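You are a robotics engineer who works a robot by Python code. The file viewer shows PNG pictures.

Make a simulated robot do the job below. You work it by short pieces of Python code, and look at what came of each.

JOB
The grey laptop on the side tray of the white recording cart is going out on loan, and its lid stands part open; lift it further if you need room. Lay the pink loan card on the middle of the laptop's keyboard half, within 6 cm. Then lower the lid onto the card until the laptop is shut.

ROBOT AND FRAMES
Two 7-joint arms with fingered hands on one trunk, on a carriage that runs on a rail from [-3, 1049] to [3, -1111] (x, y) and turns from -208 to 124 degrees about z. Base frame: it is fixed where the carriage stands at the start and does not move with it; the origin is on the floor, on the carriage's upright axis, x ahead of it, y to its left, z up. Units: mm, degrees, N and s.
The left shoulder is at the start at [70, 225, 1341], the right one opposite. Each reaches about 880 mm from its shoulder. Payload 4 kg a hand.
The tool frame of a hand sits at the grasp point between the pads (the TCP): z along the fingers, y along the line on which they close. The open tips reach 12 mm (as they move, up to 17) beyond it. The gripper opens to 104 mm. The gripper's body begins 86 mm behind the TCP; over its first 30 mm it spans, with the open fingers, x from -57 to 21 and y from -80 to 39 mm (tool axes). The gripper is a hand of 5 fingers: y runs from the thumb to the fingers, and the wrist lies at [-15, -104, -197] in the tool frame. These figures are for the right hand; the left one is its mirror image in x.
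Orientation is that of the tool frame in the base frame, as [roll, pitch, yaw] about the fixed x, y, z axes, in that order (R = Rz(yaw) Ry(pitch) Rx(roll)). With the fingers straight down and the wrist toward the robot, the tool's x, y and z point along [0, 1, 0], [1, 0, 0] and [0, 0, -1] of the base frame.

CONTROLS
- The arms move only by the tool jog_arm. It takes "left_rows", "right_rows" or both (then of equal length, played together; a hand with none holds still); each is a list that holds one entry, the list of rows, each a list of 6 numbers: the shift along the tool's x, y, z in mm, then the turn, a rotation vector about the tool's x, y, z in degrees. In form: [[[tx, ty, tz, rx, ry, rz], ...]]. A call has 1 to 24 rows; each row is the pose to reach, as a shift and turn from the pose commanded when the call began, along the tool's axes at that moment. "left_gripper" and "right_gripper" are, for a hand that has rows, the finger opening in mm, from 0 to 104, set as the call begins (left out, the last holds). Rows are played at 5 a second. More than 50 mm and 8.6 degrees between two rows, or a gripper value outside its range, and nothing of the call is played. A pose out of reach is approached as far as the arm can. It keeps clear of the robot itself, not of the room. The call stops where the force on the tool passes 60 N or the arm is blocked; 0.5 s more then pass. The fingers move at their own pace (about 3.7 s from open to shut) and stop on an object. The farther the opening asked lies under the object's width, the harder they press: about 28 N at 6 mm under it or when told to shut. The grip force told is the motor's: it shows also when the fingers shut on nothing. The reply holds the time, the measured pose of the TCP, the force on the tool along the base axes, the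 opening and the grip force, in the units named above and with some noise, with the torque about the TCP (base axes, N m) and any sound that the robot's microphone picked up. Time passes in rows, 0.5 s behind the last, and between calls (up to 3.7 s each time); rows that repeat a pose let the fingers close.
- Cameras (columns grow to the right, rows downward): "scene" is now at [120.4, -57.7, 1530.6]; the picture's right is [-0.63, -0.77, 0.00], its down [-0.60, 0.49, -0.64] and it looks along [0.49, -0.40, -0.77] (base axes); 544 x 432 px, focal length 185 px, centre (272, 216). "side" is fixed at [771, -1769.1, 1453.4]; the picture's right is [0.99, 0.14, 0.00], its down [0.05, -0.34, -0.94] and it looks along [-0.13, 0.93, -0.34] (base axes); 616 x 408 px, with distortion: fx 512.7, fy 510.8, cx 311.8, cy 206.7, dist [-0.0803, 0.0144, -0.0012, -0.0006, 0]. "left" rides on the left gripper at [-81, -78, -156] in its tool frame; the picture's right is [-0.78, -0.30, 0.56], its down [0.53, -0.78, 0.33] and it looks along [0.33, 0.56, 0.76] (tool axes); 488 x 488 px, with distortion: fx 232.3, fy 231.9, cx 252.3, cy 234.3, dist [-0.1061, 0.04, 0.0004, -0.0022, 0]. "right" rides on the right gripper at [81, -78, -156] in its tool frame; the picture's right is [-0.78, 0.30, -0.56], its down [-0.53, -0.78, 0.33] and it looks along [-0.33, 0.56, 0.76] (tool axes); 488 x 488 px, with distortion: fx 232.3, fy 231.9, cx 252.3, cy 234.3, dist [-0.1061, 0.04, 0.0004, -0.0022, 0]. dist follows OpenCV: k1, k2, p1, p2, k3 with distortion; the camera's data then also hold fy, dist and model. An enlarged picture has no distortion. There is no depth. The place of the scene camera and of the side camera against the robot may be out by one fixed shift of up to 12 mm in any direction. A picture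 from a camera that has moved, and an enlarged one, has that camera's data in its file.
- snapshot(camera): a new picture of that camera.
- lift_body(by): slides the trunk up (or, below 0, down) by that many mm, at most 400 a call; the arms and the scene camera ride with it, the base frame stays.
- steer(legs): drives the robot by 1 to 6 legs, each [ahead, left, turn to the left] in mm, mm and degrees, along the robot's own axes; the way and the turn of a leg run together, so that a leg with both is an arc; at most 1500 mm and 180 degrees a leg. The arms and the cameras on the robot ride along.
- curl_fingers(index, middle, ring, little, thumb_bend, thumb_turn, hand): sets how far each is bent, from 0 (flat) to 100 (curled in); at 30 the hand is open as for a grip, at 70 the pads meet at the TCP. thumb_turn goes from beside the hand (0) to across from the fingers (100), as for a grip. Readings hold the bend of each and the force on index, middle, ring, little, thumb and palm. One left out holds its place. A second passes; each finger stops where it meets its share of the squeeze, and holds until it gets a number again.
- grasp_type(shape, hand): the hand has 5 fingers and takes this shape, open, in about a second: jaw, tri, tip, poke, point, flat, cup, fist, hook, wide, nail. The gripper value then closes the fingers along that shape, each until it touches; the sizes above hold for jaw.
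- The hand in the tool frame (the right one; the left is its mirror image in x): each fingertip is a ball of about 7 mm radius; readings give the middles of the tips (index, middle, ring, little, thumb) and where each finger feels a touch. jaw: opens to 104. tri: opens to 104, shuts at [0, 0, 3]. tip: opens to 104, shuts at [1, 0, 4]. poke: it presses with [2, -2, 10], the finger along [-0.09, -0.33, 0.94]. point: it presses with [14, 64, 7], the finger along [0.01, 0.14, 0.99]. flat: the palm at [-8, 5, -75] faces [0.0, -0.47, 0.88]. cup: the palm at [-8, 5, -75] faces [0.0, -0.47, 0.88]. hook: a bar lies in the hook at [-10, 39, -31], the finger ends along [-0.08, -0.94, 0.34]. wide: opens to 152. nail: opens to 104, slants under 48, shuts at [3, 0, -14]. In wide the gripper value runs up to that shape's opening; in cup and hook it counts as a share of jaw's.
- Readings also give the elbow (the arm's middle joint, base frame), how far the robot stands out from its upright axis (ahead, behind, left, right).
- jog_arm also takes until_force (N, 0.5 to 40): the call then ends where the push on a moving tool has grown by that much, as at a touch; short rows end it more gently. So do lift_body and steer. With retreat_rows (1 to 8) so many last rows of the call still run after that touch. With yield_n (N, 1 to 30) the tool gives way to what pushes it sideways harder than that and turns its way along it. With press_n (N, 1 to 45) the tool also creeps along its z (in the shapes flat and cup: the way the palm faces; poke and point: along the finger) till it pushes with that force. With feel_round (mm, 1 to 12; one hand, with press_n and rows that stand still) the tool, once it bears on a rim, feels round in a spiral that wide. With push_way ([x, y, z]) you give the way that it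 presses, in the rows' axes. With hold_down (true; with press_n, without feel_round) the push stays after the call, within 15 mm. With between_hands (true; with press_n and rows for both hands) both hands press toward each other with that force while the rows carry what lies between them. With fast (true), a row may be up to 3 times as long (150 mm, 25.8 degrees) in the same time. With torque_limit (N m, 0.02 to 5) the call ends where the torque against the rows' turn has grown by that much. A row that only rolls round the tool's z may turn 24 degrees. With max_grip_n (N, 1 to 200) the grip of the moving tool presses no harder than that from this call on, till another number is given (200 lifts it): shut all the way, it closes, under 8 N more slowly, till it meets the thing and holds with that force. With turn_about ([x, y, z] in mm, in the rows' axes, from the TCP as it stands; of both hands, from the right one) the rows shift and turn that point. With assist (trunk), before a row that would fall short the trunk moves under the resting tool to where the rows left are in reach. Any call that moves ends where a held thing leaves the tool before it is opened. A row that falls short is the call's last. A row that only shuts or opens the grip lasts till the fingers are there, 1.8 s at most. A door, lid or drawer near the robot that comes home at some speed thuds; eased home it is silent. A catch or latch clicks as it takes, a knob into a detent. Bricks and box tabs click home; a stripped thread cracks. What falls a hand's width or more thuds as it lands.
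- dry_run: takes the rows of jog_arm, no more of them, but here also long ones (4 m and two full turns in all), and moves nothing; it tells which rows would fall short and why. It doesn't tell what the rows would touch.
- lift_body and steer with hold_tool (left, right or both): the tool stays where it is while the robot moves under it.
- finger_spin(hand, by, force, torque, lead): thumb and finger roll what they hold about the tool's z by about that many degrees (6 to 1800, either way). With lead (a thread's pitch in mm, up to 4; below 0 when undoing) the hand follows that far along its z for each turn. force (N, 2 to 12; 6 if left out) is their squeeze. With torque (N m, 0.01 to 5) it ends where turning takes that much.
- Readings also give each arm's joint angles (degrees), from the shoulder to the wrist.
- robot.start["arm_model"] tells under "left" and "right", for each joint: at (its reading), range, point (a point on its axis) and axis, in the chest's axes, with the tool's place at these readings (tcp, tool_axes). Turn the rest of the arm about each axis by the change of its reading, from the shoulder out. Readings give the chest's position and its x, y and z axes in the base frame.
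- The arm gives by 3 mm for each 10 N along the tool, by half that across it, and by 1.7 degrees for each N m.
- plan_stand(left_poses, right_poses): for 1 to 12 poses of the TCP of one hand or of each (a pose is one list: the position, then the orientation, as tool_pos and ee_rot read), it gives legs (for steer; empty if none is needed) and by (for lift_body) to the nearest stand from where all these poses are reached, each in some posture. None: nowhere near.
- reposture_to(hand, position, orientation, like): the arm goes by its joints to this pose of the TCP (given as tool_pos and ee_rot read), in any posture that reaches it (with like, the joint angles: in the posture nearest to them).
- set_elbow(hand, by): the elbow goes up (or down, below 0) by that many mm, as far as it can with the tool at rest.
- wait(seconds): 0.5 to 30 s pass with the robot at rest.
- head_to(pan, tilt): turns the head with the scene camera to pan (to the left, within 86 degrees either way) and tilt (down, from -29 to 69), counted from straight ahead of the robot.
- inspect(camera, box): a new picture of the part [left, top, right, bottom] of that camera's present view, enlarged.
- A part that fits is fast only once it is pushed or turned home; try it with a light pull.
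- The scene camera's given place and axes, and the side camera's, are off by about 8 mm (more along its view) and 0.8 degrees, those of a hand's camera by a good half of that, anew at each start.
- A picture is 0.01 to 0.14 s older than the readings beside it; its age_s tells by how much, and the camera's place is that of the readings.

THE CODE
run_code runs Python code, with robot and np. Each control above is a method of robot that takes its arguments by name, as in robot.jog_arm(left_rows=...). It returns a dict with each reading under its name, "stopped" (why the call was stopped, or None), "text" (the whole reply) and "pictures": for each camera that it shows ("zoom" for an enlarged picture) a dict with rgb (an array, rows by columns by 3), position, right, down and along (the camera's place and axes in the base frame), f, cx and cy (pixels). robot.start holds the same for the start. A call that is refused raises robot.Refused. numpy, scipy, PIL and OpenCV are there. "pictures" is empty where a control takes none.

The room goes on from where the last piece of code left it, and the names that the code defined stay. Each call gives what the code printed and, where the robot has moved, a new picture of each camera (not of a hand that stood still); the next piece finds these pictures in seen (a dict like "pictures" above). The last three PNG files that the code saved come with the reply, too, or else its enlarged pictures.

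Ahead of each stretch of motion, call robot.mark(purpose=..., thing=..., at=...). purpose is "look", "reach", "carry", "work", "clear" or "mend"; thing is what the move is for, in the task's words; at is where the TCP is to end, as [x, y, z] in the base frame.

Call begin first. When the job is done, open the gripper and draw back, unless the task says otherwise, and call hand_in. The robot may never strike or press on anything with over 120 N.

Request:
begin()

```text
The code runs in /workdir/runs/start0.
t: 0.0
left_tool_pos: [620.5, 130.2, 1065.0]
left_ee_rot: [179.9, 0.0, 90.0]
left_ft_force: [0.3, -0.2, 0.2]
left_ft_torque: [-0.02, 0.0, 0.0]
left_opening: 103.5
left_grip_force: 0.1
left_shape: jaw
left_bend: [30.0, 30.0, 30.0, 30.0, 30.0, 97.0]
left_finger forces: [0.0, 0.0, 0.1, 0.1, 0.1, 0.1]
left_fingertips: [[-6.3, 57.5, 3.1], [11.6, 58.5, 4.9], [28.2, 60.9, 0.3], [42.1, 57.6, -19.2], [0.3, -59.2, 1.6]]
left_joint angles: [37.5, 11.8, -25.4, 98.8, 10.9, -94.1, 26.5]
left_elbow: [288.7, 285.5, 1088.3]
right_tool_pos: [405.4, -197.6, 1066.5]
right_ee_rot: [-180.0, 0.0, 90.0]
right_ft_force: [0.4, -0.7, -0.3]
right_ft_torque: [-0.01, 0.01, 0.0]
right_opening: 103.6
right_grip_force: 0.1
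right_shape: jaw
right_bend: [30.0, 30.0, 30.0, 30.0, 30.0, 97.0]
right_finger forces: [0.0, 0.0, 0.0, 0.0, 0.0, 0.0]
right_fingertips: [[6.0, 57.6, 2.8], [-11.1, 58.9, 4.1], [-27.5, 59.0, -0.3], [-43.4, 56.0, -18.6], [0.3, -58.8, 2.1]]
right_joint angles: [5.7, 15.2, -9.6, 143.7, 8.2, -109.8, 19.0]
right_elbow: [119.5, -308.2, 1014.8]
trunk travel left (down, up): [-836.0, 104.0]
robot x, y, heading: [-1.1, -1.5, 0.3]
stands out: [697.0, 228.0, 1269.0, 1332.0]
chest position: [-0.4, -0.1, 1341.6]
chest axes: [[1.0, 0.0, 0.0], [0.0, 1.0, 0.0], [0.0, 0.0, 1.0]]
head pan, tilt: [-39.3, 50.3]
at 0 s; pictures: scene, right, left, side
```

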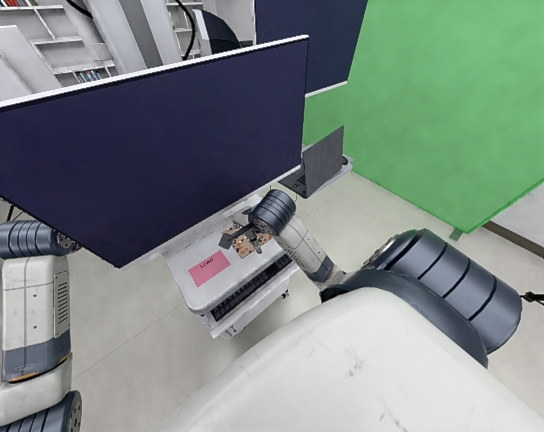

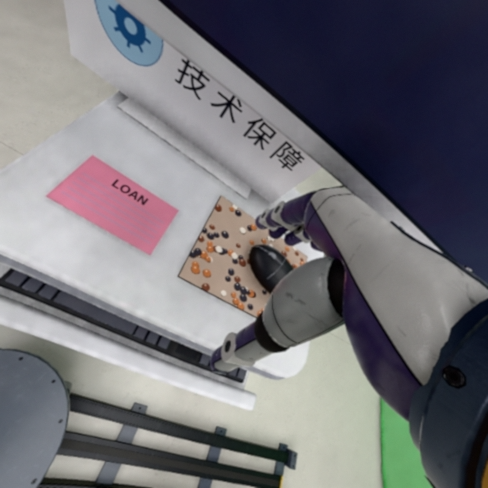

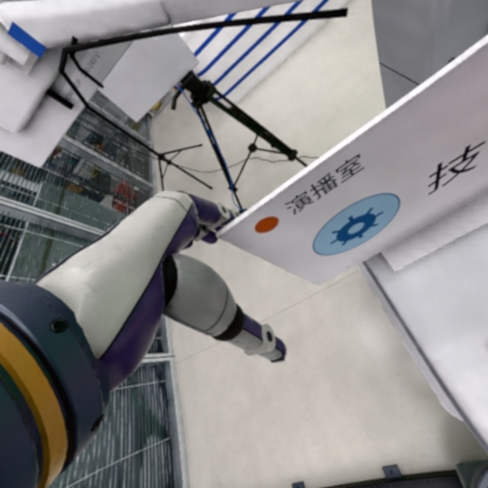

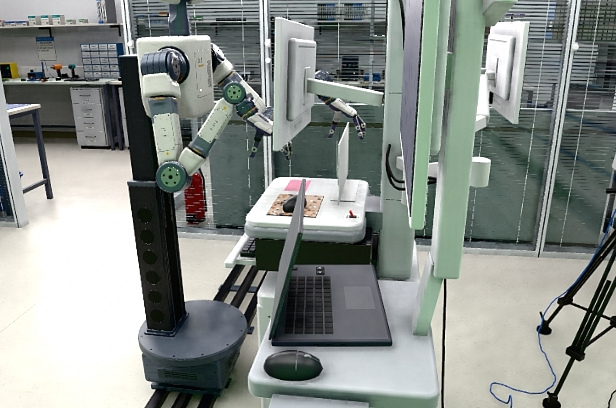

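```python
from PIL import Image
import json
print(robot.start.keys())
for k,v in robot.start['pictures'].items():
    print(k,{a:(b if a!='rgb' else b.shape) for a,b in v.items()})
print(robot.start['arm_model'])
z1=robot.inspect(camera='scene',box=[260,105,370,215])
z2=robot.inspect(camera='side',box=[230,160,450,400])
z3=robot.inspect(camera='scene',box=[150,190,310,350])
```

```text
dict_keys(['stopped', 'text', 't', 'left_tool_pos', 'left_ee_rot', 'left_ft_force', 'left_ft_torque', 'left_opening', 'left_grip_force', 'left_shape', 'left_bend', 'left_finger forces', 'left_fingertips', 'left_joint angles', 'left_elbow', 'right_tool_pos', 'right_ee_rot', 'right_ft_force', 'right_ft_torque', 'right_opening', 'right_grip_force', 'right_shape', 'right_bend', 'right_finger forces', 'right_fingertips', 'right_joint angles', 'right_elbow', 'trunk travel left (down, up)', 'robot x, y, heading', 'stands out', 'chest position', 'chest axes', 'head pan, tilt', 'pictures', 'arm_model'])
scene {'position': array([ 120.4,  -57.7, 1530.6]), 'right': array([-0.6339, -0.7734,  0.    ]), 'down': array([-0.5954,  0.488 , -0.6383]), 'along': array([ 0.4936, -0.4046, -0.7698]), 'f': 184.6, 'cx': 272.0, 'cy': 216.0, 'age_s': 0.046, 'rgb': (432, 544, 3)}
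right {'position': array([ 327. , -116.2, 1220.3]), 'right': array([ 0.2977, -0.7768,  0.555 ]), 'down': array([-0.7769, -0.535 , -0.3321]), 'along': array([ 0.5549, -0.3323, -0.7627]), 'f': 232.3, 'cx': 252.3, 'cy': 234.3, 'fy': 231.9, 'dist': array([-0.1061,  0.04  ,  0.0004, -0.0022,  0.    ]), 'model': 'radial', 'age_s': 0.043, 'rgb': (488, 488, 3)}
left {'position': array([ 543.7,   50.7, 1220.1]), 'right': array([-0.2961, -0.7752, -0.5581]), 'down': array([-0.7759,  0.5359, -0.3328]), 'along': array([ 0.557 ,  0.3345, -0.7602]), 'f': 232.3, 'cx': 252.3, 'cy': 234.3, 'fy': 231.9, 'dist': array([-0.1061,  0.04  ,  0.0004, -0.0022,  0.    ]), 'model': 'radial', 'age_s': 0.048, 'rgb': (488, 488, 3)}
side {'position': array([  771. , -1769.1,  1453.4]), 'right': array([0.9899, 0.1418, 0.    ]), 'down': array([ 0.0483, -0.3369, -0.9403]), 'along': array([-0.1334,  0.9308, -0.3404]), 'f': 512.7, 'cx': 311.8, 'cy': 206.7, 'fy': 510.8, 'dist': array([-0.0803,  0.0144, -0.0012, -0.0006,  0.    ]), 'model': 'radial', 'age_s': 0.087, 'rgb': (408, 616, 3)}
{'left': {'at': [37.54, 11.79, -25.36, 98.81, 10.89, -94.13, 26.54], 'range': [[-66.0, 170.0], [-23.0, 147.0], [-147.0, 147.0], [2.0, 144.0], [-164.0, 164.0], [-115.0, 115.0], [-172.0, 172.0]], 'point': [[70.0, 155.0, 0.0], [70.0, 225.0, 0.0], [130.8, 245.8, -79.2], [288.2, 286.1, -254.3], [370.9, 243.2, -207.3], [516.5, 146.3, -77.9], [549.6, 146.3, -121.8]], 'axis': [[0.0, -1.0, 0.0], [0.7929, 0.0, 0.6094], [-0.5965, -0.2043, 0.7762], [-0.227, -0.8846, -0.4074], [-0.6693, 0.4456, -0.5945], [-0.3566, -0.8947, -0.269], [-0.6018, -0.0002, 0.7986]], 'slides': [False, False, False, False, False, False, False], 'tcp': [621.0, 131.3, -275.1], 'tool_axes': [[-0.0002, 1.0, 0.0002], [1.0, 0.0002, 0.0], [0.0, 0.0002, -1.0]]}, 'right':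 {'at': [5.67, 15.17, -9.6, 143.74, 8.18, -109.84, 19.01], 'range': [[-66.0, 170.0], [-23.0, 147.0], [-147.0, 147.0], [2.0, 144.0], [-164.0, 164.0], [-115.0, 115.0], [-172.0, 172.0]], 'point': [[70.0, -155.0, 0.0], [70.0, -225.0, 0.0], [79.7, -251.7, -98.0], [122.1, -310.8, -325.5], [190.9, -279.9, -253.4], [301.0, -213.3, -77.9], [334.1, -213.3, -121.9]], 'axis': [[0.0, -1.0, 0.0], [-0.9951, 0.0, -0.0987], [0.0953, -0.2617, -0.9604], [0.1405, -0.9516, 0.2732], [0.506, 0.3062, 0.8064], [0.2601, -0.9455, 0.1958], [0.6018, 0.0001, -0.7986]], 'slides': [False, False, False, False, False, False, False], 'tcp': [405.5, -198.2, -275.2], 'tool_axes': [[0.0, 1.0, 0.0001], [1.0, 0.0, 0.0], [0.0, 0.0001, -1.0]]}}
at 0 s; pictures: 002_zoom.png, 003_zoom.png, 004_zoom.png
```

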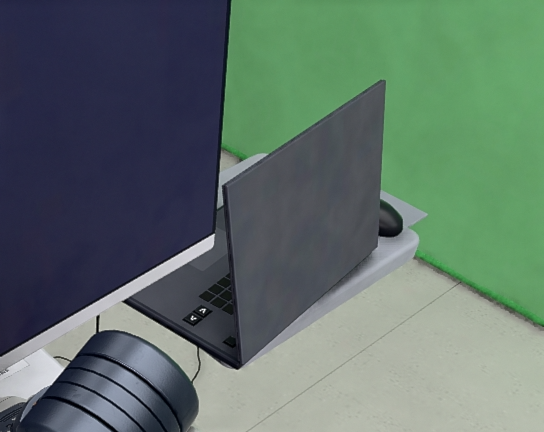

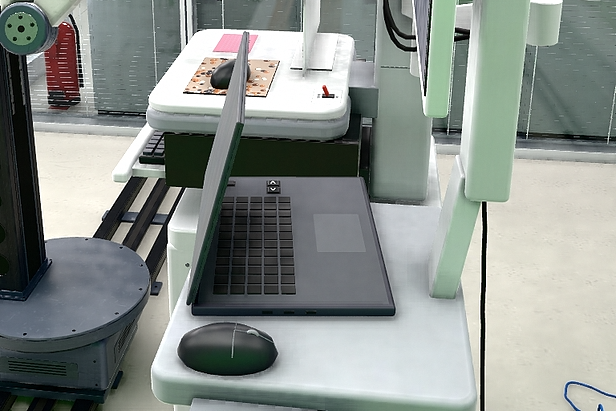

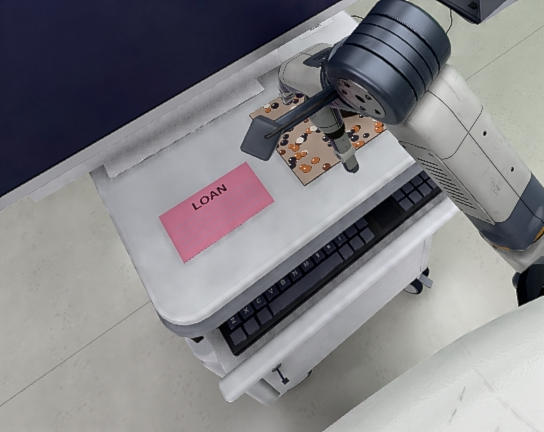

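```python
import cv2
from scipy.spatial.transform import Rotation as Rot
np.set_printoptions(precision=1,suppress=True,linewidth=160)
def ray(p,u,v):
    if p.get('dist') is not None:
        K=np.array([[p['f'],0,p['cx']],[0,p.get('fy',p['f']),p['cy']],[0,0,1]])
        x,y=cv2.undistortPointsIter(np.array([[[u,v]]],float),K,np.array(p['dist'],float),None,None,(3,100,1e-9))[0,0]
    else:
        x=(u-p['cx'])/p['f'];y=(v-p['cy'])/p.get('fy',p['f'])
    d=np.array(p['along'])+x*np.array(p['right'])+y*np.array(p['down'])
    return np.array(p['position'],float),d/np.linalg.norm(d)
def onz(p,u,v,z):
    o,d=ray(p,u,v);return o+d*(z-o[2])/d[2]
def tri(*obs):
    A=np.zeros((3,3));b=np.zeros(3);rs=[]
    for p,u,v in obs:
        o,d=ray(p,u,v);M=np.eye(3)-np.outer(d,d);A+=M;b+=M@o;rs.append((o,M))
    X=np.linalg.solve(A,b)
    return X,np.array([np.linalg.norm(M@(X-o)) for o,M in rs])
def proj(p,X):
    X=np.atleast_2d(np.array(X,float))-np.array(p['position'])
    c=np.stack([X@np.array(p['right']),X@np.array(p['down']),X@np.array(p['along'])],1)
    K=np.array([[p['f'],0,p['cx']],[0,p.get('fy',p['f']),p['cy']],[0,0,1]])
    d=np.array(p['dist'],float) if p.get('dist') is not None else np.zeros(5)
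    return cv2.projectPoints(c,np.zeros(3),np.zeros(3),K,d)[0][:,0]
S0=robot.start['pictures']
Z1,Z2,Z3=[z['pictures']['zoom'] for z in (z1,z2,z3)]
for z in (Z1,Z2,Z3): print({a:(b if a!='rgb' else b.shape) for a,b in z.items()})
Z4=robot.inspect(camera='side',box=[240,150,390,250])['pictures']['zoom']
Z5=robot.inspect(camera='right',box=[20,110,220,310])['pictures']['zoom']
Z6=robot.inspect(camera='side',box=[200,0,530,220])['pictures']['zoom']
```

```text
{'position': array([ 120.4,  -57.7, 1530.6]), 'right': array([-0.6, -0.8,  0. ]), 'down': array([-0.6,  0.5, -0.6]), 'along': array([ 0.5, -0.4, -0.8]), 'f': 724.9, 'cx': 103.1, 'cy': 435.9, 'age_s': 0.046, 'rgb': (432, 544, 3)}
{'position': array([  771. , -1769.1,  1453.4]), 'right': array([1. , 0.1, 0. ]), 'down': array([ 0. , -0.3, -0.9]), 'along': array([-0.1,  0.9, -0.3]), 'f': 859.3, 'cx': 259.3, 'cy': 79.0, 'age_s': 0.087, 'rgb': (411, 616, 3)}
{'position': array([ 120.4,  -57.7, 1530.6]), 'right': array([-0.6, -0.8,  0. ]), 'down': array([-0.6,  0.5, -0.6]), 'along': array([ 0.5, -0.4, -0.8]), 'f': 498.4, 'cx': 385.4, 'cy': 70.2, 'age_s': 0.046, 'rgb': (432, 544, 3)}
at 0 s; pictures: 005_zoom.png, 006_zoom.png, 007_zoom.png
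```

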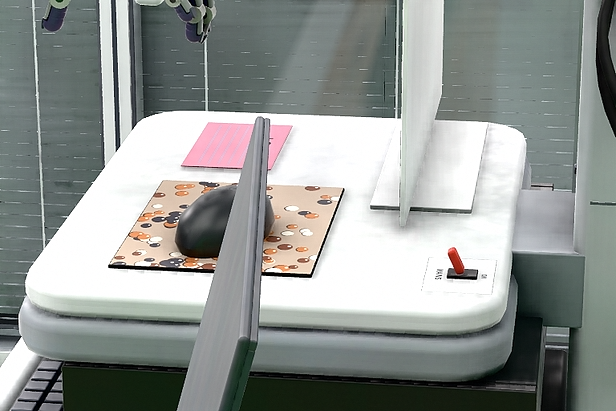

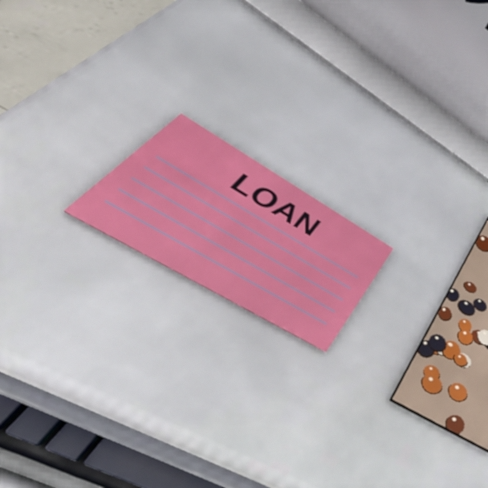

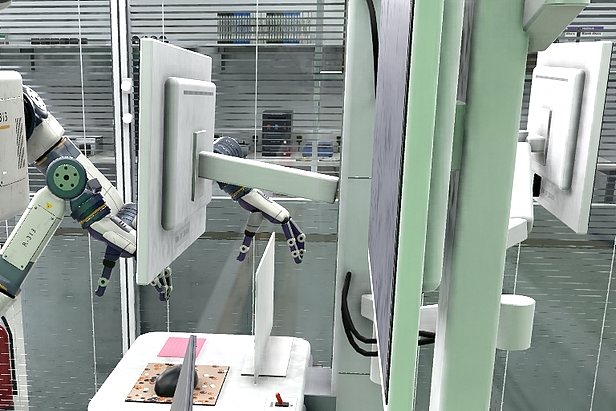

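```python
card=[((160,216),(181,114),(292,125)),((246,162),(393,248),(271,170)),((274,201),(326,351),(181,166)),((184,263),(65,211),(207,122))]
for a,b,c in card:
    print('card',tri((Z3,*a),(Z5,*b),(Z4,*c)),tri((Z3,*a),(Z4,*c)),tri((Z5,*b),(Z4,*c)),tri((Z3,*a),(Z5,*b)))
print('pad near-left',tri((Z3,304,186),(Z5,391,400),(Z4,163,180)))
# lid
print('lid top left', tri((Z1,225,184),(Z4,262,118)))
print('lid top right', tri((Z1,384,81),(Z4,248,340)))
print('hinge left', tri((Z1,240,367),(Z2,222,178)))
print('hinge right', tri((Z1,377,248),(Z2,189,303)))
print('base front left', tri((Z1,124,300),(Z2,362,177)))
print('monitor top right',tri((S0['scene'],308,37),(Z6,141,39)))
print('monitor bot right',tri((Z1,214,246),(Z6,138,284)))
```

```text
card (array([513.5,   4.3, 908.3]), array([5. , 5.5, 1.4])) (array([514.9,  -0.4, 908.5]), array([0.2, 0.2])) (array([513.6,  10.8, 905.3]), array([0.2, 0.2])) (array([492.7,  -3.7, 942. ]), array([0.6, 0.6]))
card (array([ 515. , -126.3,  907. ]), array([0.6, 0.6, 0.6])) (array([ 515.2, -126.7,  907.2]), array([0.5, 0.5])) (array([ 515. , -125.7,  906.9]), array([0.5, 0.5])) (array([ 507. , -125.5,  919.4]), array([0., 0.]))
card (array([ 436.9, -126.2,  906.8]), array([2. , 3.9, 2. ])) (array([ 439. , -126.6,  907.4]), array([0.1, 0.1])) (array([ 436. , -125.6,  905.9]), array([2.9, 2.9])) (array([ 423. , -124.3,  937.4]), array([1.1, 1.1]))
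card (array([435.5,   5.4, 907.6]), array([4.9, 5.8, 1.9])) (array([438.1,   1.4, 907.8]), array([0.4, 0.4])) (array([434.4,  11.9, 903.5]), array([1.5, 1.5])) (array([422.5,  -1.8, 937.4]), array([1., 1.]))
pad near-left (array([ 429.7, -170.4,  908.4]), array([1.8, 4.6, 2.9]))
lid top left (array([ 586.1, -610.5, 1100.3]), array([0.5, 0.5]))
lid top right (array([ 630.5, -945.5, 1100.7]), array([2.2, 2.2]))
hinge left (array([ 537.4, -617.4,  864.7]), array([11.9, 11.9]))
hinge right (array([ 567.9, -950.3,  875. ]), array([4.3, 4.3]))
base front left (array([ 744.8, -592.5,  863.1]), array([17., 17.]))
monitor top right (array([ 494.4, -464.3, 1468.8]), array([2.2, 2.2]))
monitor bot right (array([ 484.9, -485.5, 1134.6]), array([1.1, 1.1]))
at 0 s; pictures: none, as the robot has not moved
```

```python
Z7=robot.inspect(camera='right',box=[110,190,190,270])['pictures']['zoom']
Z8=robot.inspect(camera='side',box=[215,170,335,290])['pictures']['zoom']
Z9=robot.inspect(camera='scene',box=[230,0,400,200])['pictures']['zoom']
```

```text
at 0 s; pictures: 008_zoom.png, 009_zoom.png, 010_zoom.png
```

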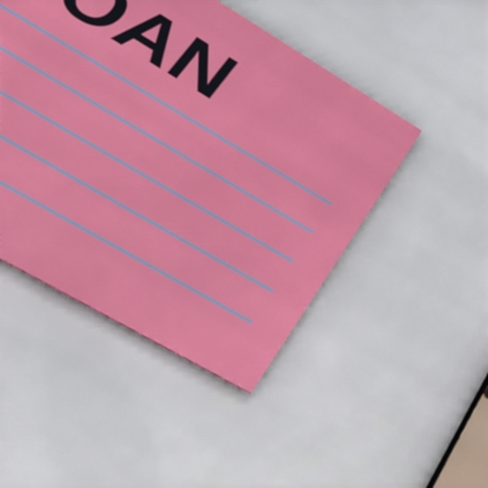

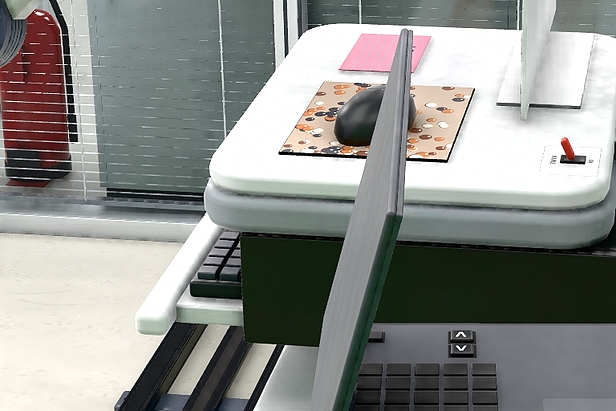

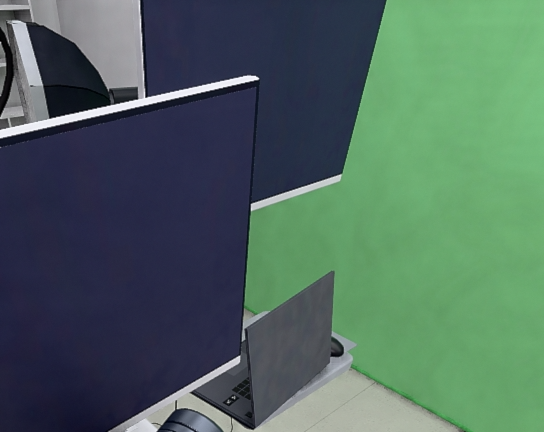

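```python
Z10=robot.inspect(camera='left',box=[260,200,488,488])['pictures']['zoom']
Z11=robot.inspect(camera='side',box=[255,245,445,365])['pictures']['zoom']
Z12=robot.inspect(camera='scene',box=[155,235,255,345])['pictures']['zoom']
```

```text
at 0 s; pictures: 011_zoom.png, 012_zoom.png, 013_zoom.png
```

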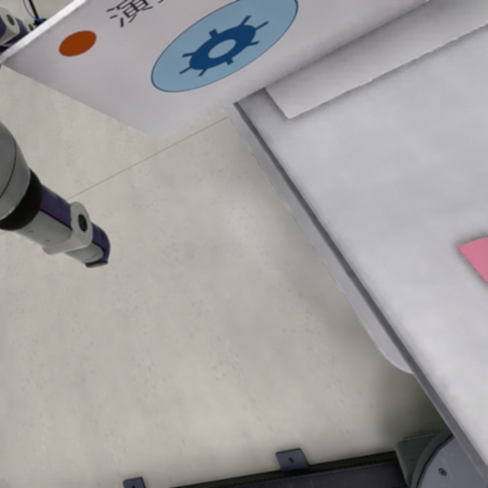

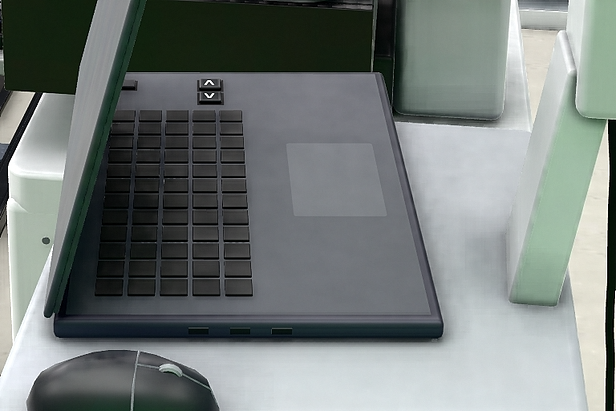

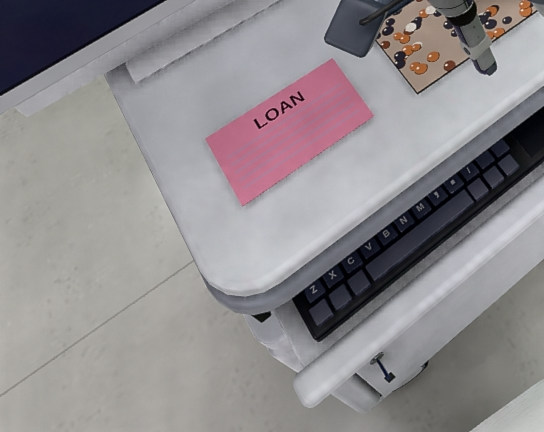

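```python
zt=907
print('left edge scene',[onz(Z12,u,v,zt-4) for u,v in [(107,77),(150,170),(200,270)]])
print('left edge leftcam top',[onz(Z10,u,v,zt) for u,v in [(241,104),(330,240),(470,440)]])
print('left edge leftcam outer',[onz(Z10,u,v,zt-8) for u,v in [(233,104),(322,243),(470,452)]])
print('front edge scene',[onz(Z12,u,v,zt) for u,v in [(270,283),(400,192),(530,105)]])
print('front edge scene lower',[onz(Z12,u,v,zt-15) for u,v in [(275,292),(405,200),(535,112)]])
print('front edge side',[onz(Z4,u,v,zt-2) for u,v in [(140,122),(85,195),(30,268)]])
print('left edge side',[onz(Z4,u,v,zt) for u,v in [(180,111),(330,115),(480,120)]])
print('kb tray bar left end',tri((Z12,303,398),(Z8,215,205)), onz(Z12,303,398,830))
print('kb bar right end', tri((S0['right'],252,402),(Z8,150,325)))
print('kb right near corner', tri((S0['right'],244,383),(Z8,191,287)))
print('sign top left',tri((S0['left'],218,234),(Z6,273,232)))
print('sign base near left',tri((Z10,288,119),(Z12,136,84)),onz(Z12,136,84,910))
print('monitor2 bottom right',tri((Z9,341,180),(Z2,424,115)))
print('monitor bl', onz(S0['scene'],120,267,1134.6), onz(Z6,205,232,1134.6))
for z in (865,875,885):
    print(z,'deck',[onz(Z11,u,v,z) for u,v in [(56,319),(443,322),(382,73),(125,72)]])
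print('post base',[onz(Z11,u,v,858) for u,v in [(509,303),(557,306),(507,245)]])
print('mouse',onz(Z11,122,385,880), tri((Z1,390,217),(Z2,228,345)))
```

```text
left edge scene [array([636.9,  49.4, 903. ]), array([521.4,  51.2, 903. ]), array([414.9,  50.4, 903. ])]
left edge leftcam top [array([633. ,  52.5, 907. ]), array([531.8,  54.6, 907. ]), array([437.8,  53.1, 907. ])]
left edge leftcam outer [array([638.3,  57.7, 899. ]), array([531.4,  59.9, 899. ]), array([431.1,  56.3, 899. ])]
front edge scene [array([368.6,  10.7, 907. ]), array([ 364.2, -108. ,  907. ]), array([ 356. , -244.7,  907. ])]
front edge scene lower [array([365.8,  12.3, 892. ]), array([ 361.4, -108.8,  892. ]), array([ 353.1, -248.4,  892. ])]
front edge side [array([376.4,   1. , 905. ]), array([ 375.1, -204.8,  905. ]), array([ 374.1, -372.7,  905. ])]
left edge side [array([406.7,  33.6, 907. ]), array([544. ,  40.5, 907. ]), array([679.9,  44.1, 907. ])]
kb tray bar left end (array([297.2,  38.4, 699.1]), array([41.1, 41.1])) [302.6  37.5 830. ]
kb bar right end (array([ 320.1, -441.4,  769. ]), array([8.8, 8.8]))
kb right near corner (array([ 346.4, -398.7,  787. ]), array([8.5, 8.5]))
sign top left (array([ 638.5,  122.9, 1106.4]), array([4.7, 4.7]))
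sign base near left (array([608. ,  30.8, 907.6]), array([0.9, 0.9])) [606.5  29.6 910. ]
monitor2 bottom right (array([  808. , -1163.9,  1209.4]), array([0.7, 0.7]))
monitor bl [ 476.6   95.9 1134.6] [ 522.4  -66.3 1134.6]
865 deck [array([ 573.7, -938.8,  865. ]), array([ 807. , -908.5,  865. ]), array([ 760.5, -574. ,  865. ]), array([ 556.4, -601.5,  865. ])]
875 deck [array([ 577., -953.,  875.]), array([ 806.4, -923.2,  875. ]), array([ 760.7, -594.4,  875. ]), array([ 560.1, -621.3,  875. ])]
885 deck [array([ 580.4, -967.1,  885. ]), array([ 805.8, -937.8,  885. ]), array([ 760.8, -614.7,  885. ]), array([ 563.7, -641.2,  885. ])]
post base [array([ 848.4, -872.1,  858. ]), array([ 878. , -871.1,  858. ]), array([ 850. , -804.7,  858. ])]
mouse [  628.5 -1016.    880. ] (array([  616. , -1028.8,   877.1]), array([16., 16.]))
at 0 s; pictures: none, as the robot has not moved
```

```python
Z13=robot.inspect(camera='side',box=[120,20,380,200])['pictures']['zoom']
Z14=robot.inspect(camera='side',box=[300,70,400,210])['pictures']['zoom']
Z15=robot.inspect(camera='left',box=[160,170,300,310])['pictures']['zoom']
print('mon2 left-bottom', onz(Z6,370,300,1209), onz(Z6,371,290,1209))
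o,d=ray(Z9,143,50); print('mon2 left edge ray',[o+d*(x-o[0])/d[0] for x in (720,750,780,810)])
print('mon2 bottom edge',onz(Z9,252,211,1209),onz(Z9,341,180,1209))
print('green floor',onz(S0['scene'],352,172,0),onz(S0['scene'],468,233,0))
print('mon1 top edge',onz(S0['scene'],0,105,1469),onz(S0['scene'],150,72,1469),onz(S0['scene'],308,38,1469))
print('sign bottom left',onz(Z10,165,138,912), 'sign right bottom', onz(Z4,403,226,912))
r=robot.dry_run(right_rows=[[[130,60,100,0,0,0]]]); print(r)
```

```text
mon2 left-bottom [ 805.1 -817.6 1209. ] [ 807.1 -774.3 1209. ]
mon2 left edge ray [array([ 720. , -489.3, 1478. ]), array([ 750. , -510.9, 1475.4]), array([ 780. , -532.5, 1472.8]), array([ 810. , -554.1, 1470.1])]
mon2 bottom edge [ 797.7 -823.7 1209. ] [  807.3 -1163.7  1209. ]
green floor [ 1014.5 -2179.1     0. ] [ -312.4 -2239.      0. ]
mon1 top edge [ 405.4   12.8 1469. ] [ 432.4 -119.8 1469. ] [ 497.3 -467.2 1469. ]
sign bottom left [635.8 117.6 912. ] sign right bottom [ 638.9 -262.   912. ]
{'stopped': None, 'text': 'every row is in reach\nright fingertips at the last pose, as now bent (base frame): [[523.0, -62.0, 963.0], [524.0, -79.0, 962.0], [524.0, -96.0, 966.0], [522.0, -111.0, 985.0], [406.0, -68.0, 964.0]]', 'every row is in reach': '', 'right fingertips at the last pose, as now bent (base frame)': [[523.0, -62.0, 963.0], [524.0, -79.0, 962.0], [524.0, -96.0, 966.0], [522.0, -111.0, 985.0], [406.0, -68.0, 964.0]], 'pictures': {}}
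at 0 s; pictures: scene, side, 014_zoom.png, 015_zoom.png, 016_zoom.png
```

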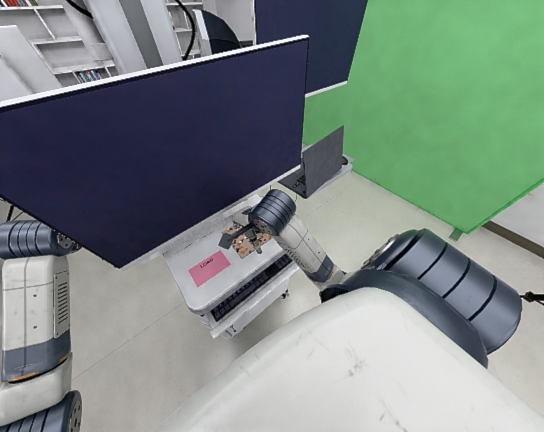

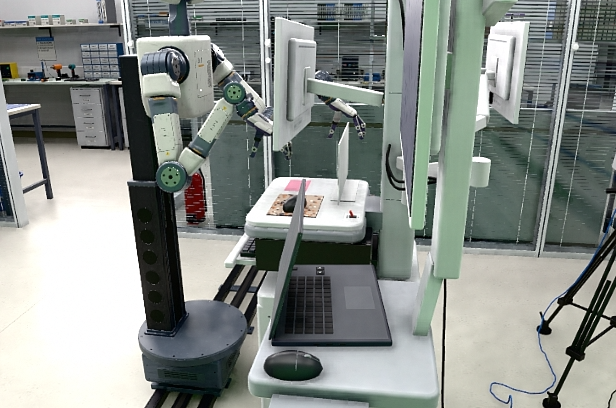

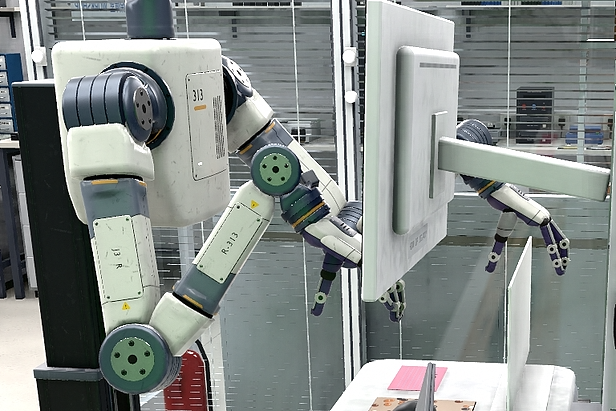

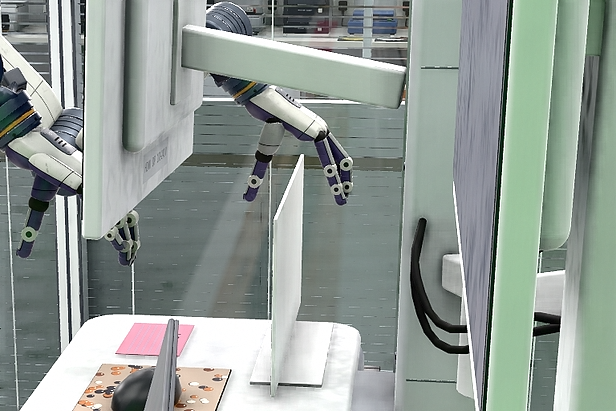

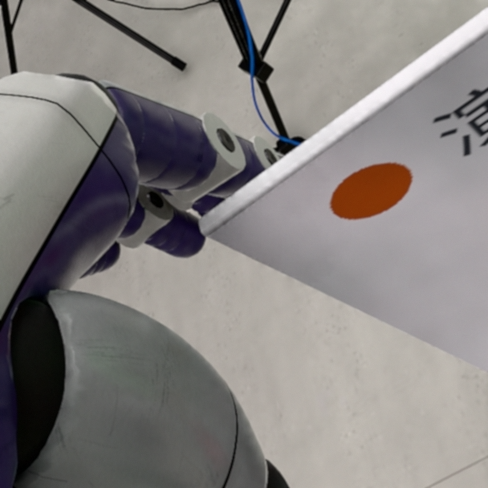

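```python
print('mon1 bl',tri((S0['scene'],120,268),(Z14,192,153)), tri((Z3,0,208),(Z14,192,153)))
print('mon1 br',tri((Z1,214,247),(Z14,84,239)))
for x in (475,485,495,505):
    out=[]
    for p,u,v in [(Z3,20,200),(Z3,200,96),(Z3,340,10),(S0['right'],350,190),(S0['right'],440,252),(Z1,214,247)]:
        o,d=ray(p,u,v); out.append(o+d*(x-o[0])/d[0])
    print(x,out)
Z16=robot.inspect(camera='scene',box=[60,200,200,300])['pictures']['zoom']
AM=robot.start['arm_model']
def fk(side,q):
    m=AM[side];R=np.eye(3);t=np.zeros(3);pts=[];axs=[]
    for i in range(7):
        p=np.array(m['point'][i]);a=np.array(m['axis'][i]);a=a/np.linalg.norm(a)
        pts.append(R@p+t);axs.append(R@a)
        Ri=Rot.from_rotvec(a*np.radians(q[i]-m['at'][i])).as_matrix()
        t=R@(p-Ri@p)+t;R=R@Ri
    return R@np.array(m['tcp'])+t,R@np.array(m['tool_axes']).T,np.array(pts),np.array(axs)
def Rz(a): return Rot.from_euler('z',a,degrees=True).as_matrix()
def ik(side,P,R,q0,base=(0,0,1341.6,0),it=150):
    Rb=Rz(base[3]);P=Rb.T@(np.array(P)-np.array(base[:3]));R=Rb.T@R
    q=np.array(q0,float);rg=np.array(AM[side]['range'])
    for k in range(it):
        p,Rc,pts,axs=fk(side,q)
        e=np.r_[(P-p)/300,Rot.from_matrix(R@Rc.T).as_rotvec()]
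        if np.linalg.norm(e)<1e-4:break
        J=np.vstack([np.cross(axs,p-pts).T/300,axs.T])
        free=np.ones(7,bool)
        for _ in range(3):
            Jf=J*free
            dq=np.degrees(Jf.T@np.linalg.solve(Jf@Jf.T+1e-3*np.eye(6),e))
            bad=((q<=rg[:,0]+1e-6)&(dq<0))|((q>=rg[:,1]-1e-6)&(dq>0))
            if not bad.any():break
            free&=~bad
        dq*=min(1,10/max(1e-9,np.abs(dq).max()))
        q=np.clip(q+dq,rg[:,0],rg[:,1])
    pts=pts@Rb.T+np.array(base[:3])
    return q,np.linalg.norm(e)*300,pts
def RB(yaw,pitch,roll=0):
    # thumb on top, fingers below; yaw of pointing direction; pitch down
    z=np.array([np.cos(np.radians(pitch)),0,-np.sin(np.radians(pitch))]);x=np.array([0,-1.,0]);y=np.cross(z,x)
    return Rz(yaw)@Rot.from_euler('x',roll,degrees=True).as_matrix()@np.stack([x,y,z],1)
def RD(yaw,lean=0):
    # fingers down, tool y toward yaw; lean>0: fingers point forward
    R0=np.array([[0,1,0],[1,0,0],[0,0,-1.]]).T
    return Rz(yaw)@Rot.from_euler('y',-lean,degrees=True).as_matrix()@R0
def interp(P0,R0,P1,R1,n):
    rv=Rot.from_matrix(R1@R0.T).as_rotvec()
    return [(np.array(P0)+(np.array(P1)-np.array(P0))*s,Rot.from_rotvec(rv*s).as_matrix()@R0) for s in np.arange(1,n+1)/n]
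def follow(side,q,wps,base=(0,0,1341.6,0),n=8,show=True):
    for (P0,R0),(P1,R1) in zip(wps[:-1],wps[1:]):
        mx=0
        for P,R in interp(P0,R0,P1,R1,n):
            q,e,pts=ik(side,P,R,q,base);mx=max(mx,e)
        if show:print(np.array(P1),'q',q,'err %.1f'%mx,'elbow',pts[3],'wrist',pts[5])
    return q
qR=robot.start['right_joint angles'];qL=robot.start['left_joint angles']
for yw in (30,45):
  print('right front',yw)
  q=follow('right',qR,[([405,-198,1066],RD(0)),([477,-70,918],RD(0)),([405,-80,918],RD(-75)),([320,-90,940],RB(yw,30)),([350,-70,907],RB(yw,0))])
print('left side')
q=follow('left',qL,[([620,130,1065],RD(0)),([560,210,1030],RD(0)),([430,150,960],RD(0)),([477,-65,918],RD(0)),([477,20,918],RD(0)),([470,120,940],RB(-80,30)),([477,72,907],RB(-80,0))])
```

```text
mon1 bl (array([ 498. ,  107. , 1105.3]), array([1.6, 1.6])) (array([ 495.7,   92.5, 1103.6]), array([4.4, 4.4]))
mon1 br (array([ 484.2, -485.4, 1133.7]), array([0.7, 0.7]))
475 [array([ 475. ,   70.1, 1117.4]), array([ 475. , -104.2, 1123.1]), array([ 475. , -281.3, 1136.5]), array([ 475. , -215.9, 1139.1]), array([ 475. , -322.8, 1158.8]), array([ 475. , -475.5, 1142.8])]
485 [array([ 485. ,   73.7, 1105.7]), array([ 485. , -105.5, 1111.6]), array([ 485. , -287.7, 1125.4]), array([ 485. , -222.6, 1133.6]), array([ 485. , -336.8, 1154.6]), array([ 485. , -487.3, 1131.8])]
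495 [array([ 495. ,   77.3, 1094.1]), array([ 495. , -106.8, 1100.1]), array([ 495. , -294. , 1114.3]), array([ 495. , -229.3, 1128.1]), array([ 495. , -350.8, 1150.5]), array([ 495. , -499. , 1120.9])]
505 [array([ 505. ,   80.9, 1082.4]), array([ 505. , -108.2, 1088.6]), array([ 505. , -300.3, 1103.1]), array([ 505. , -236.1, 1122.7]), array([ 505. , -364.7, 1146.3]), array([ 505. , -510.8, 1110. ])]
right front 30
[477 -70 918] q [  4.7   4.4 -29.3 111.9 -12.  -81.6  29.1] err 0.0 elbow [ 115.3 -241.2 1004.4] wrist [ 372.5  -85.1 1115.3]
[405 -80 918] q [  -2.3  -21.3  -26.   102.9  -60.4 -108.    81.7] err 0.0 elbow [  75.5  -93.4 1027.5] wrist [ 363.4   17.1 1115.3]
[320 -90 940] q [-37.4 -23.  -11.5 139.  -11.  -83.8 140.5] err 0.0 elbow [-103.8  -88.5 1082.4] wrist [ 209.8 -136.2 1129.2]
[350 -70 907] q [-42.2  -7.8  -8.6 122.6  25.  -37.5 132.3] err 0.0 elbow [-141.2 -175.7 1079. ] wrist [ 171.6 -155.6 1011.6]
right front 45
[477 -70 918] q [  4.7   4.4 -29.3 111.9 -12.  -81.6  29.1] err 0.0 elbow [ 115.3 -241.2 1004.4] wrist [ 372.5  -85.1 1115.3]
[405 -80 918] q [  -2.3  -21.3  -26.   102.9  -60.4 -108.    81.7] err 0.0 elbow [  75.5  -93.4 1027.5] wrist [ 363.4   17.1 1115.3]
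[320 -90 940] q [-32.4 -23.   -4.5 138.8  -2.8 -92.2 123.2] err 0.0 elbow [ -80.6  -90.7 1067.2] wrist [ 225.5 -163.2 1129.2]
[350 -70 907] q [-36.6 -15.9   5.  121.9  41.1 -60.5 105.5] err 0.0 elbow [-109.2 -133.5 1066.7] wrist [ 199.9 -198.9 1011.5]
left side
[ 560  210 1030] q [ 23.4  22.6 -17.8 112.1  16.5 -91.3  24. ] err 0.0 elbow [ 213.   350.2 1058.9] wrist [ 455.5  225.1 1227.2]
[430 150 960] q [  1.3  21.9 -26.8 129.    0.5 -87.9  34. ] err 0.0 elbow [  95.3  343.5 1023.3] wrist [ 325.5  165.1 1157.2]
[477 -65 918] q [ 14.6  -5.6 -46.1  97.  -19.8 -85.1  44.6] err 0.0 elbow [ 168.1  177.5 1018.9] wrist [ 372.5  -49.9 1115.2]
[477  20 918] q [ 11.1   4.9 -40.1 107.5 -12.9 -84.4  39.9] err 0.0 elbow [ 150.4  241.4 1011. ] wrist [ 372.5   35.1 1115.2]
[470 120 940] q [  10.9  -17.6   16.3  107.6    3.5 -115.    88.2] err 0.0 elbow [ 150.6  127.5 1025.4] wrist [ 434.6  234.1 1129.1]
[477  72 907] q [  10.8  -21.4   31.7   91.7   27.4 -105.8   77.6] err 0.0 elbow [ 146.8  110.6 1030.1] wrist [ 427.9  263.6 1011.5]
at 0 s; pictures: 019_zoom.png
```

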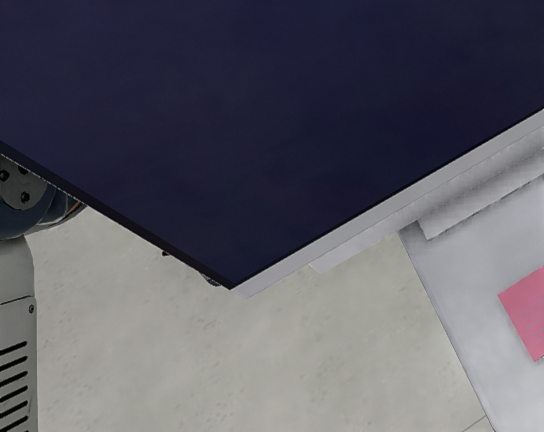

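```python
for y0 in (120,200):
  print('y0',y0)
  qp=follow('right',qR,[([405,-198+y0,1066],RD(0)),([477,-40,918],RD(0)),([415,-60,918],RD(-75)),([310,-95,935],RB(20,35)),([345,-78,907],RB(28,0))],base=(0,y0,1341.6,0))
def segd(a,b,c,d,n=25):
    A=a+np.linspace(0,1,n)[:,None]*(b-a);B=c+np.linspace(0,1,n)[:,None]*(d-c)
    return np.linalg.norm(A[:,None]-B[None],axis=2).min()
lidR=(np.array([568,-950,875.]),np.array([630,-945,1100.]));lidT=(np.array([586,-610,1100.]),lidR[1])
for y0,h,zc in [(-1100,45,1341),(-1100,60,1341),(-1000,45,1341),(-1100,45,1220),(-1100,60,1220),(-1000,60,1220)]:
    base=(3,y0,zc,h)
    p,R,_,_=fk('right',qp);P0=Rz(h)@p+np.array(base[:3]);R0=Rz(h)@R
    wps=[(P0,R0),([690,-1080,960],RB(100,10)),([690,-815,915],RB(110,22))]
    q=follow('right',qp,wps,base,show=False);q,e,pts=ik('right',*wps[-1],q,base)
    print(base,P0,'q',q,'err %.1f'%e,'el',pts[3],'wr',pts[5],'lid dist %.0f'%min(segd(pts[3],pts[5],*lidR),segd(pts[3],pts[5],*lidT)))
Z17=robot.inspect(camera='right',box=[0,170,220,390])['pictures']['zoom']
```

```text
y0 120
[477 -40 918] q [  0.6  11.8 -17.7 116.6  -1.4 -78.6  21.4] err 0.0 elbow [  92.5 -168.5 1007.7] wrist [ 372.5  -55.1 1115.3]
[415 -60 918] q [  -2.9  -15.4  -14.5  111.6  -54.7 -103.    71.1] err 0.0 elbow [  72.7   -9.9 1014.5] wrist [ 373.4   37.1 1115.3]
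[310 -95 935] q [-29.8 -23.   13.3 142.5   0.2 -94.5 135.1] err 0.0 elbow [ -69.6   23.6 1058.7] wrist [ 209.4 -115.6 1133.8]
[345 -78 907] q [-38.7 -14.8  19.9 123.7  51.4 -56.3 108.2] err 0.0 elbow [-121.9  -24.8 1071.9] wrist [ 163.7 -157.3 1011.5]
y0 200
[477 -40 918] q [ -2.5  17.5  -6.5 117.1   9.5 -75.5  13.9] err 0.0 elbow [  75.8 -125.3 1016.1] wrist [ 372.5  -55.1 1115.3]
[415 -60 918] q [ -3.2 -11.1  -3.8 116.1 -47.9 -98.9  63.1] err 0.0 elbow [  71.4   41.6 1007.6] wrist [ 373.4   37.1 1115.3]
[310 -95 935] q [ -17.3  -22.9   36.6  139.6    9.1 -103.3  120.4] err 0.0 elbow [  -9.1   96.6 1033.4] wrist [ 209.4 -115.6 1133.8]
[345 -78 907] q [-22.8 -21.6  45.9 119.4  55.  -79.3  96.2] err 0.0 elbow [ -42.   87. 1040.] wrist [ 163.7 -157.3 1011.5]
(3, -1100, 1341, 45) [  443.5 -1052.6   906.4] q [ 42.7  15.6   6.9  43.9  37.3 -84.   97. ] err 0.0 el [  444.9 -1108.6  1114.3] wr [ 725.  -955.2 1085.8] lid dist 55
(3, -1100, 1341, 60) [ 416.3 -940.2  906.4] q [ 24.   29.   18.4  61.3  47.3 -87.9 102.2] err 0.0 el [  448.9 -1118.1  1079.8] wr [ 725.  -955.2 1085.8] lid dist 59
(3, -1000, 1341, 45) [ 443.5 -952.6  906.4] q [ 30.2  23.3  10.6  59.2  45.  -91.2  96.1] err 0.0 el [  431.5 -1084.3  1082.1] wr [ 725.  -955.2 1085.8] lid dist 49
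(3, -1100, 1220, 45) [  443.5 -1052.6   785.4] q [ 44.8  20.1   1.5  61.2  44.1 -98.2 110.7] err 0.0 el [  463.7 -1123.8  1007.6] wr [ 725.  -955.2 1085.8] lid dist 64
(3, -1100, 1220, 60) [ 416.3 -940.2  785.4] q [ 25.8  38.   12.9  75.4  57.6 -98.  117.1] err 0.0 el [  483.7 -1143.2   989.7] wr [ 725.  -955.2 1085.8] lid dist 71
(3, -1000, 1220, 60) [ 416.3 -840.2  785.4] q [  8.   46.   23.5  83.5  68.9 -97.8 114.9] err 0.0 el [  474.6 -1133.3   994.2] wr [ 725.  -955.2 1085.8] lid dist 68
at 0 s; pictures: 020_zoom.png
```

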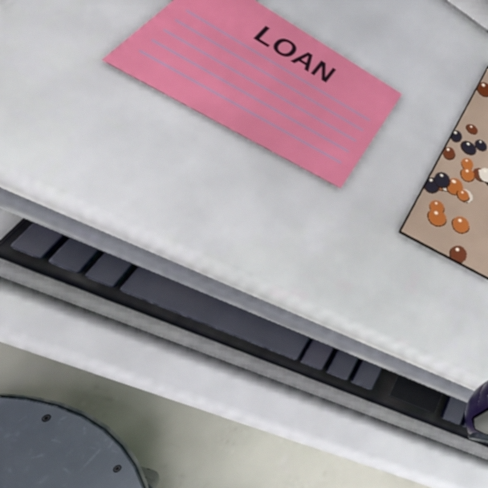

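```python
for z in (907,910):
    print(z,'card',[onz(Z5,*c[1],z) for c in card])
    print(z,'card scene',[onz(Z3,*c[0],z) for c in card])
print('white silhouette',[onz(Z17,u,v,897) for u,v in [(0,189),(240,290),(465,386)]])
print('grey silhouette',[onz(Z17,u,v,858) for u,v in [(0,208),(240,306),(465,400)]])
print('card from left cam',onz(Z10,457,245,907))
im=Image.fromarray(Z17['rgb']).crop((120,200,400,420)).resize((1120,880),Image.BICUBIC);im.save('a.png')
```

```text
907 card [array([512.8,  10.2, 907. ]), array([ 514.4, -125.8,  907. ]), array([ 432.8, -126.3,  907. ]), array([431.7,   9.9, 907. ])]
907 card scene [array([515.5,  -0.4, 907. ]), array([ 514.8, -126.9,  907. ]), array([ 439.1, -126.7,  907. ]), array([439. ,   1.6, 907. ])]
910 card [array([511.1,   9. , 910. ]), array([ 512.6, -125.8,  910. ]), array([ 431.8, -126.2,  910. ]), array([430.7,   8.7, 910. ])]
910 card scene [array([513.6,  -0.7, 910. ]), array([ 512.9, -126.5,  910. ]), array([ 437.6, -126.3,  910. ]), array([437.5,   1.3, 910. ])]
white silhouette [array([357.8,   0.1, 897. ]), array([ 359.2, -112.2,  897. ]), array([ 360.3, -259. ,  897. ])]
grey silhouette [array([353.5,   7.7, 858. ]), array([ 355.2, -117. ,  858. ]), array([ 356. , -280.2,  858. ])]
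card from left cam [510.3   1.  907. ]
at 0 s; pictures: a.png
```

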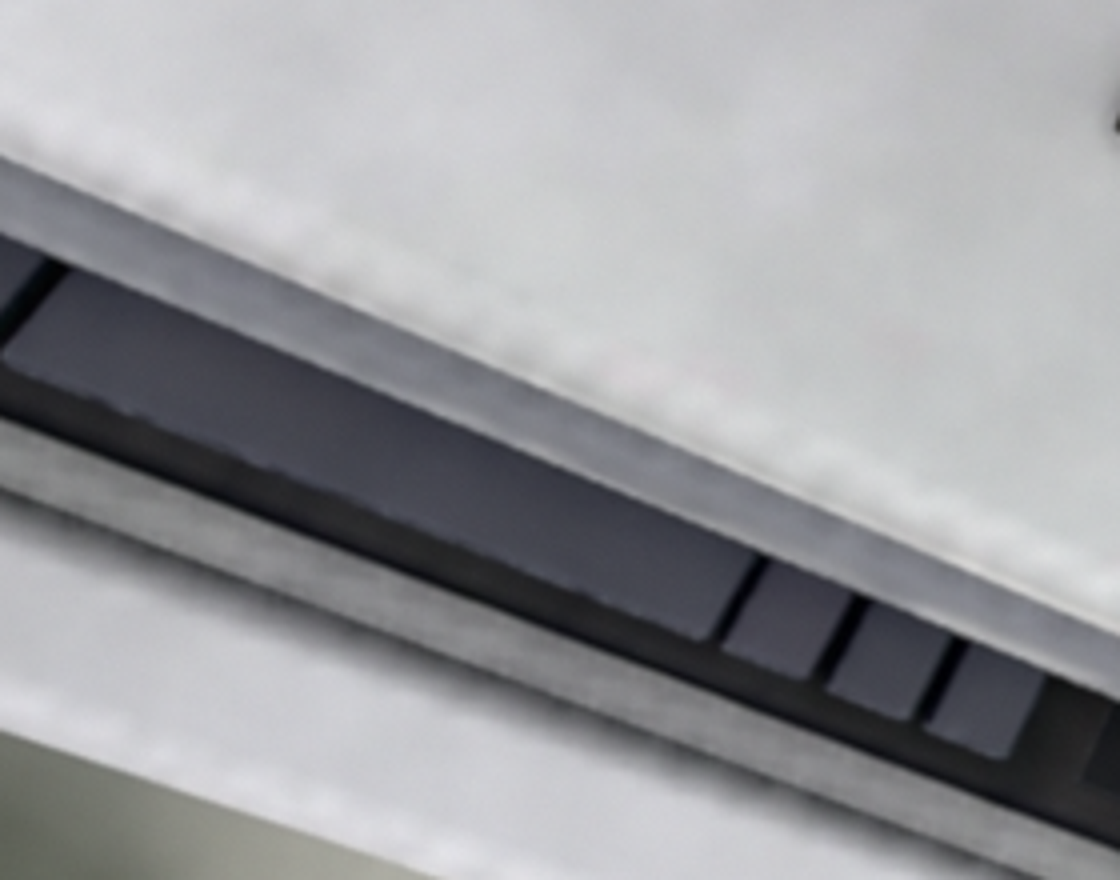

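```python
from scipy.special import comb
last=robot.start
def cur(side):
    return np.array(last[side+'_tool_pos'],float),Rot.from_euler('xyz',last[side+'_ee_rot'],degrees=True).as_matrix()
def rows_of(side,poses,ref=None):
    P0,R0=ref if ref is not None else cur(side)
    return [[[float(a) for a in np.r_[R0.T@(np.array(P)-P0),np.degrees(Rot.from_matrix(R0.T@R).as_rotvec())]] for P,R in poses]]
def ease(n,a=0.25):
    t=(np.arange(n)+0.5)/n;v=np.minimum(1,np.minimum(t,1-t)/a+0.15);return np.cumsum(v)/v.sum()
def bez(ctrl,s):
    c=np.array(ctrl,float);k=len(c)-1;t=np.linspace(0,1,400)
    B=sum(comb(k,i)*(t**i*(1-t)**(k-i))[:,None]*c[i] for i in range(k+1))
    L=np.r_[0,np.cumsum(np.linalg.norm(np.diff(B,axis=0),axis=1))];L/=L[-1]
    return np.stack([np.interp(s,L,B[:,j]) for j in range(3)],1)
def slerp(R0,R1,s):
    rv=Rot.from_matrix(R1@R0.T).as_rotvec();return [Rot.from_rotvec(rv*x).as_matrix()@R0 for x in s]
def show(r,sides=('right',)):
    global last
    last={**last,**r}
    print('stopped:',r['stopped'])
    for l in r['text'].split('\n'):
        if not any(l.startswith(o+'_') for o in ('left','right') if o not in sides): print(l)
    return r
s=ease(20)
PL,RL=cur('left');PR,RR=cur('right')
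Lp=list(zip(bez([PL,[622,300,1065],[630,320,1050],[335,300,975]],s),slerp(RL,RD(0),s)))
Rp=list(zip(bez([PR,[398,-180,1005],[425,-60,1000],[452,-42,968]],s),slerp(RR,RD(0),s)))
print(np.array([p for p,_ in Lp]))
print(robot.dry_run(left_rows=rows_of('left',Lp),right_rows=rows_of('right',Rp))['text'])
```

```text
[[ 620.6  136.8 1065. ]
 [ 620.7  148.7 1064.9]
 [ 620.8  166.  1064.7]
 [ 620.7  188.5 1064.2]
 [ 619.7  214.9 1062.8]
 [ 616.3  241.1 1060.3]
 [ 607.7  265.6 1055.9]
 [ 591.   284.8 1048.9]
 [ 568.6  296.1 1040.8]
 [ 544.1  302.  1032.8]
 [ 518.9  304.9 1025.1]
 [ 493.5  306.1 1017.6]
 [ 468.   306.3 1010.3]
 [ 442.5  305.8 1003.3]
 [ 416.9  304.8  996.3]
 [ 391.3  303.5  989.6]
 [ 369.6  302.2  983.9]
 [ 352.9  301.2  979.6]
 [ 341.4  300.4  976.6]
 [ 335.   300.   975. ]]
every row is in reach
left fingertips at the last pose, as now bent (base frame): [[393.0, 295.0, 973.0], [394.0, 312.0, 972.0], [395.0, 329.0, 976.0], [392.0, 344.0, 995.0], [276.0, 301.0, 975.0]]
right fingertips at the last pose, as now bent (base frame): [[510.0, -37.0, 965.0], [511.0, -54.0, 963.0], [511.0, -71.0, 967.0], [509.0, -86.0, 986.0], [393.0, -43.0, 966.0]]
at 0 s; pictures: scene, side
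```

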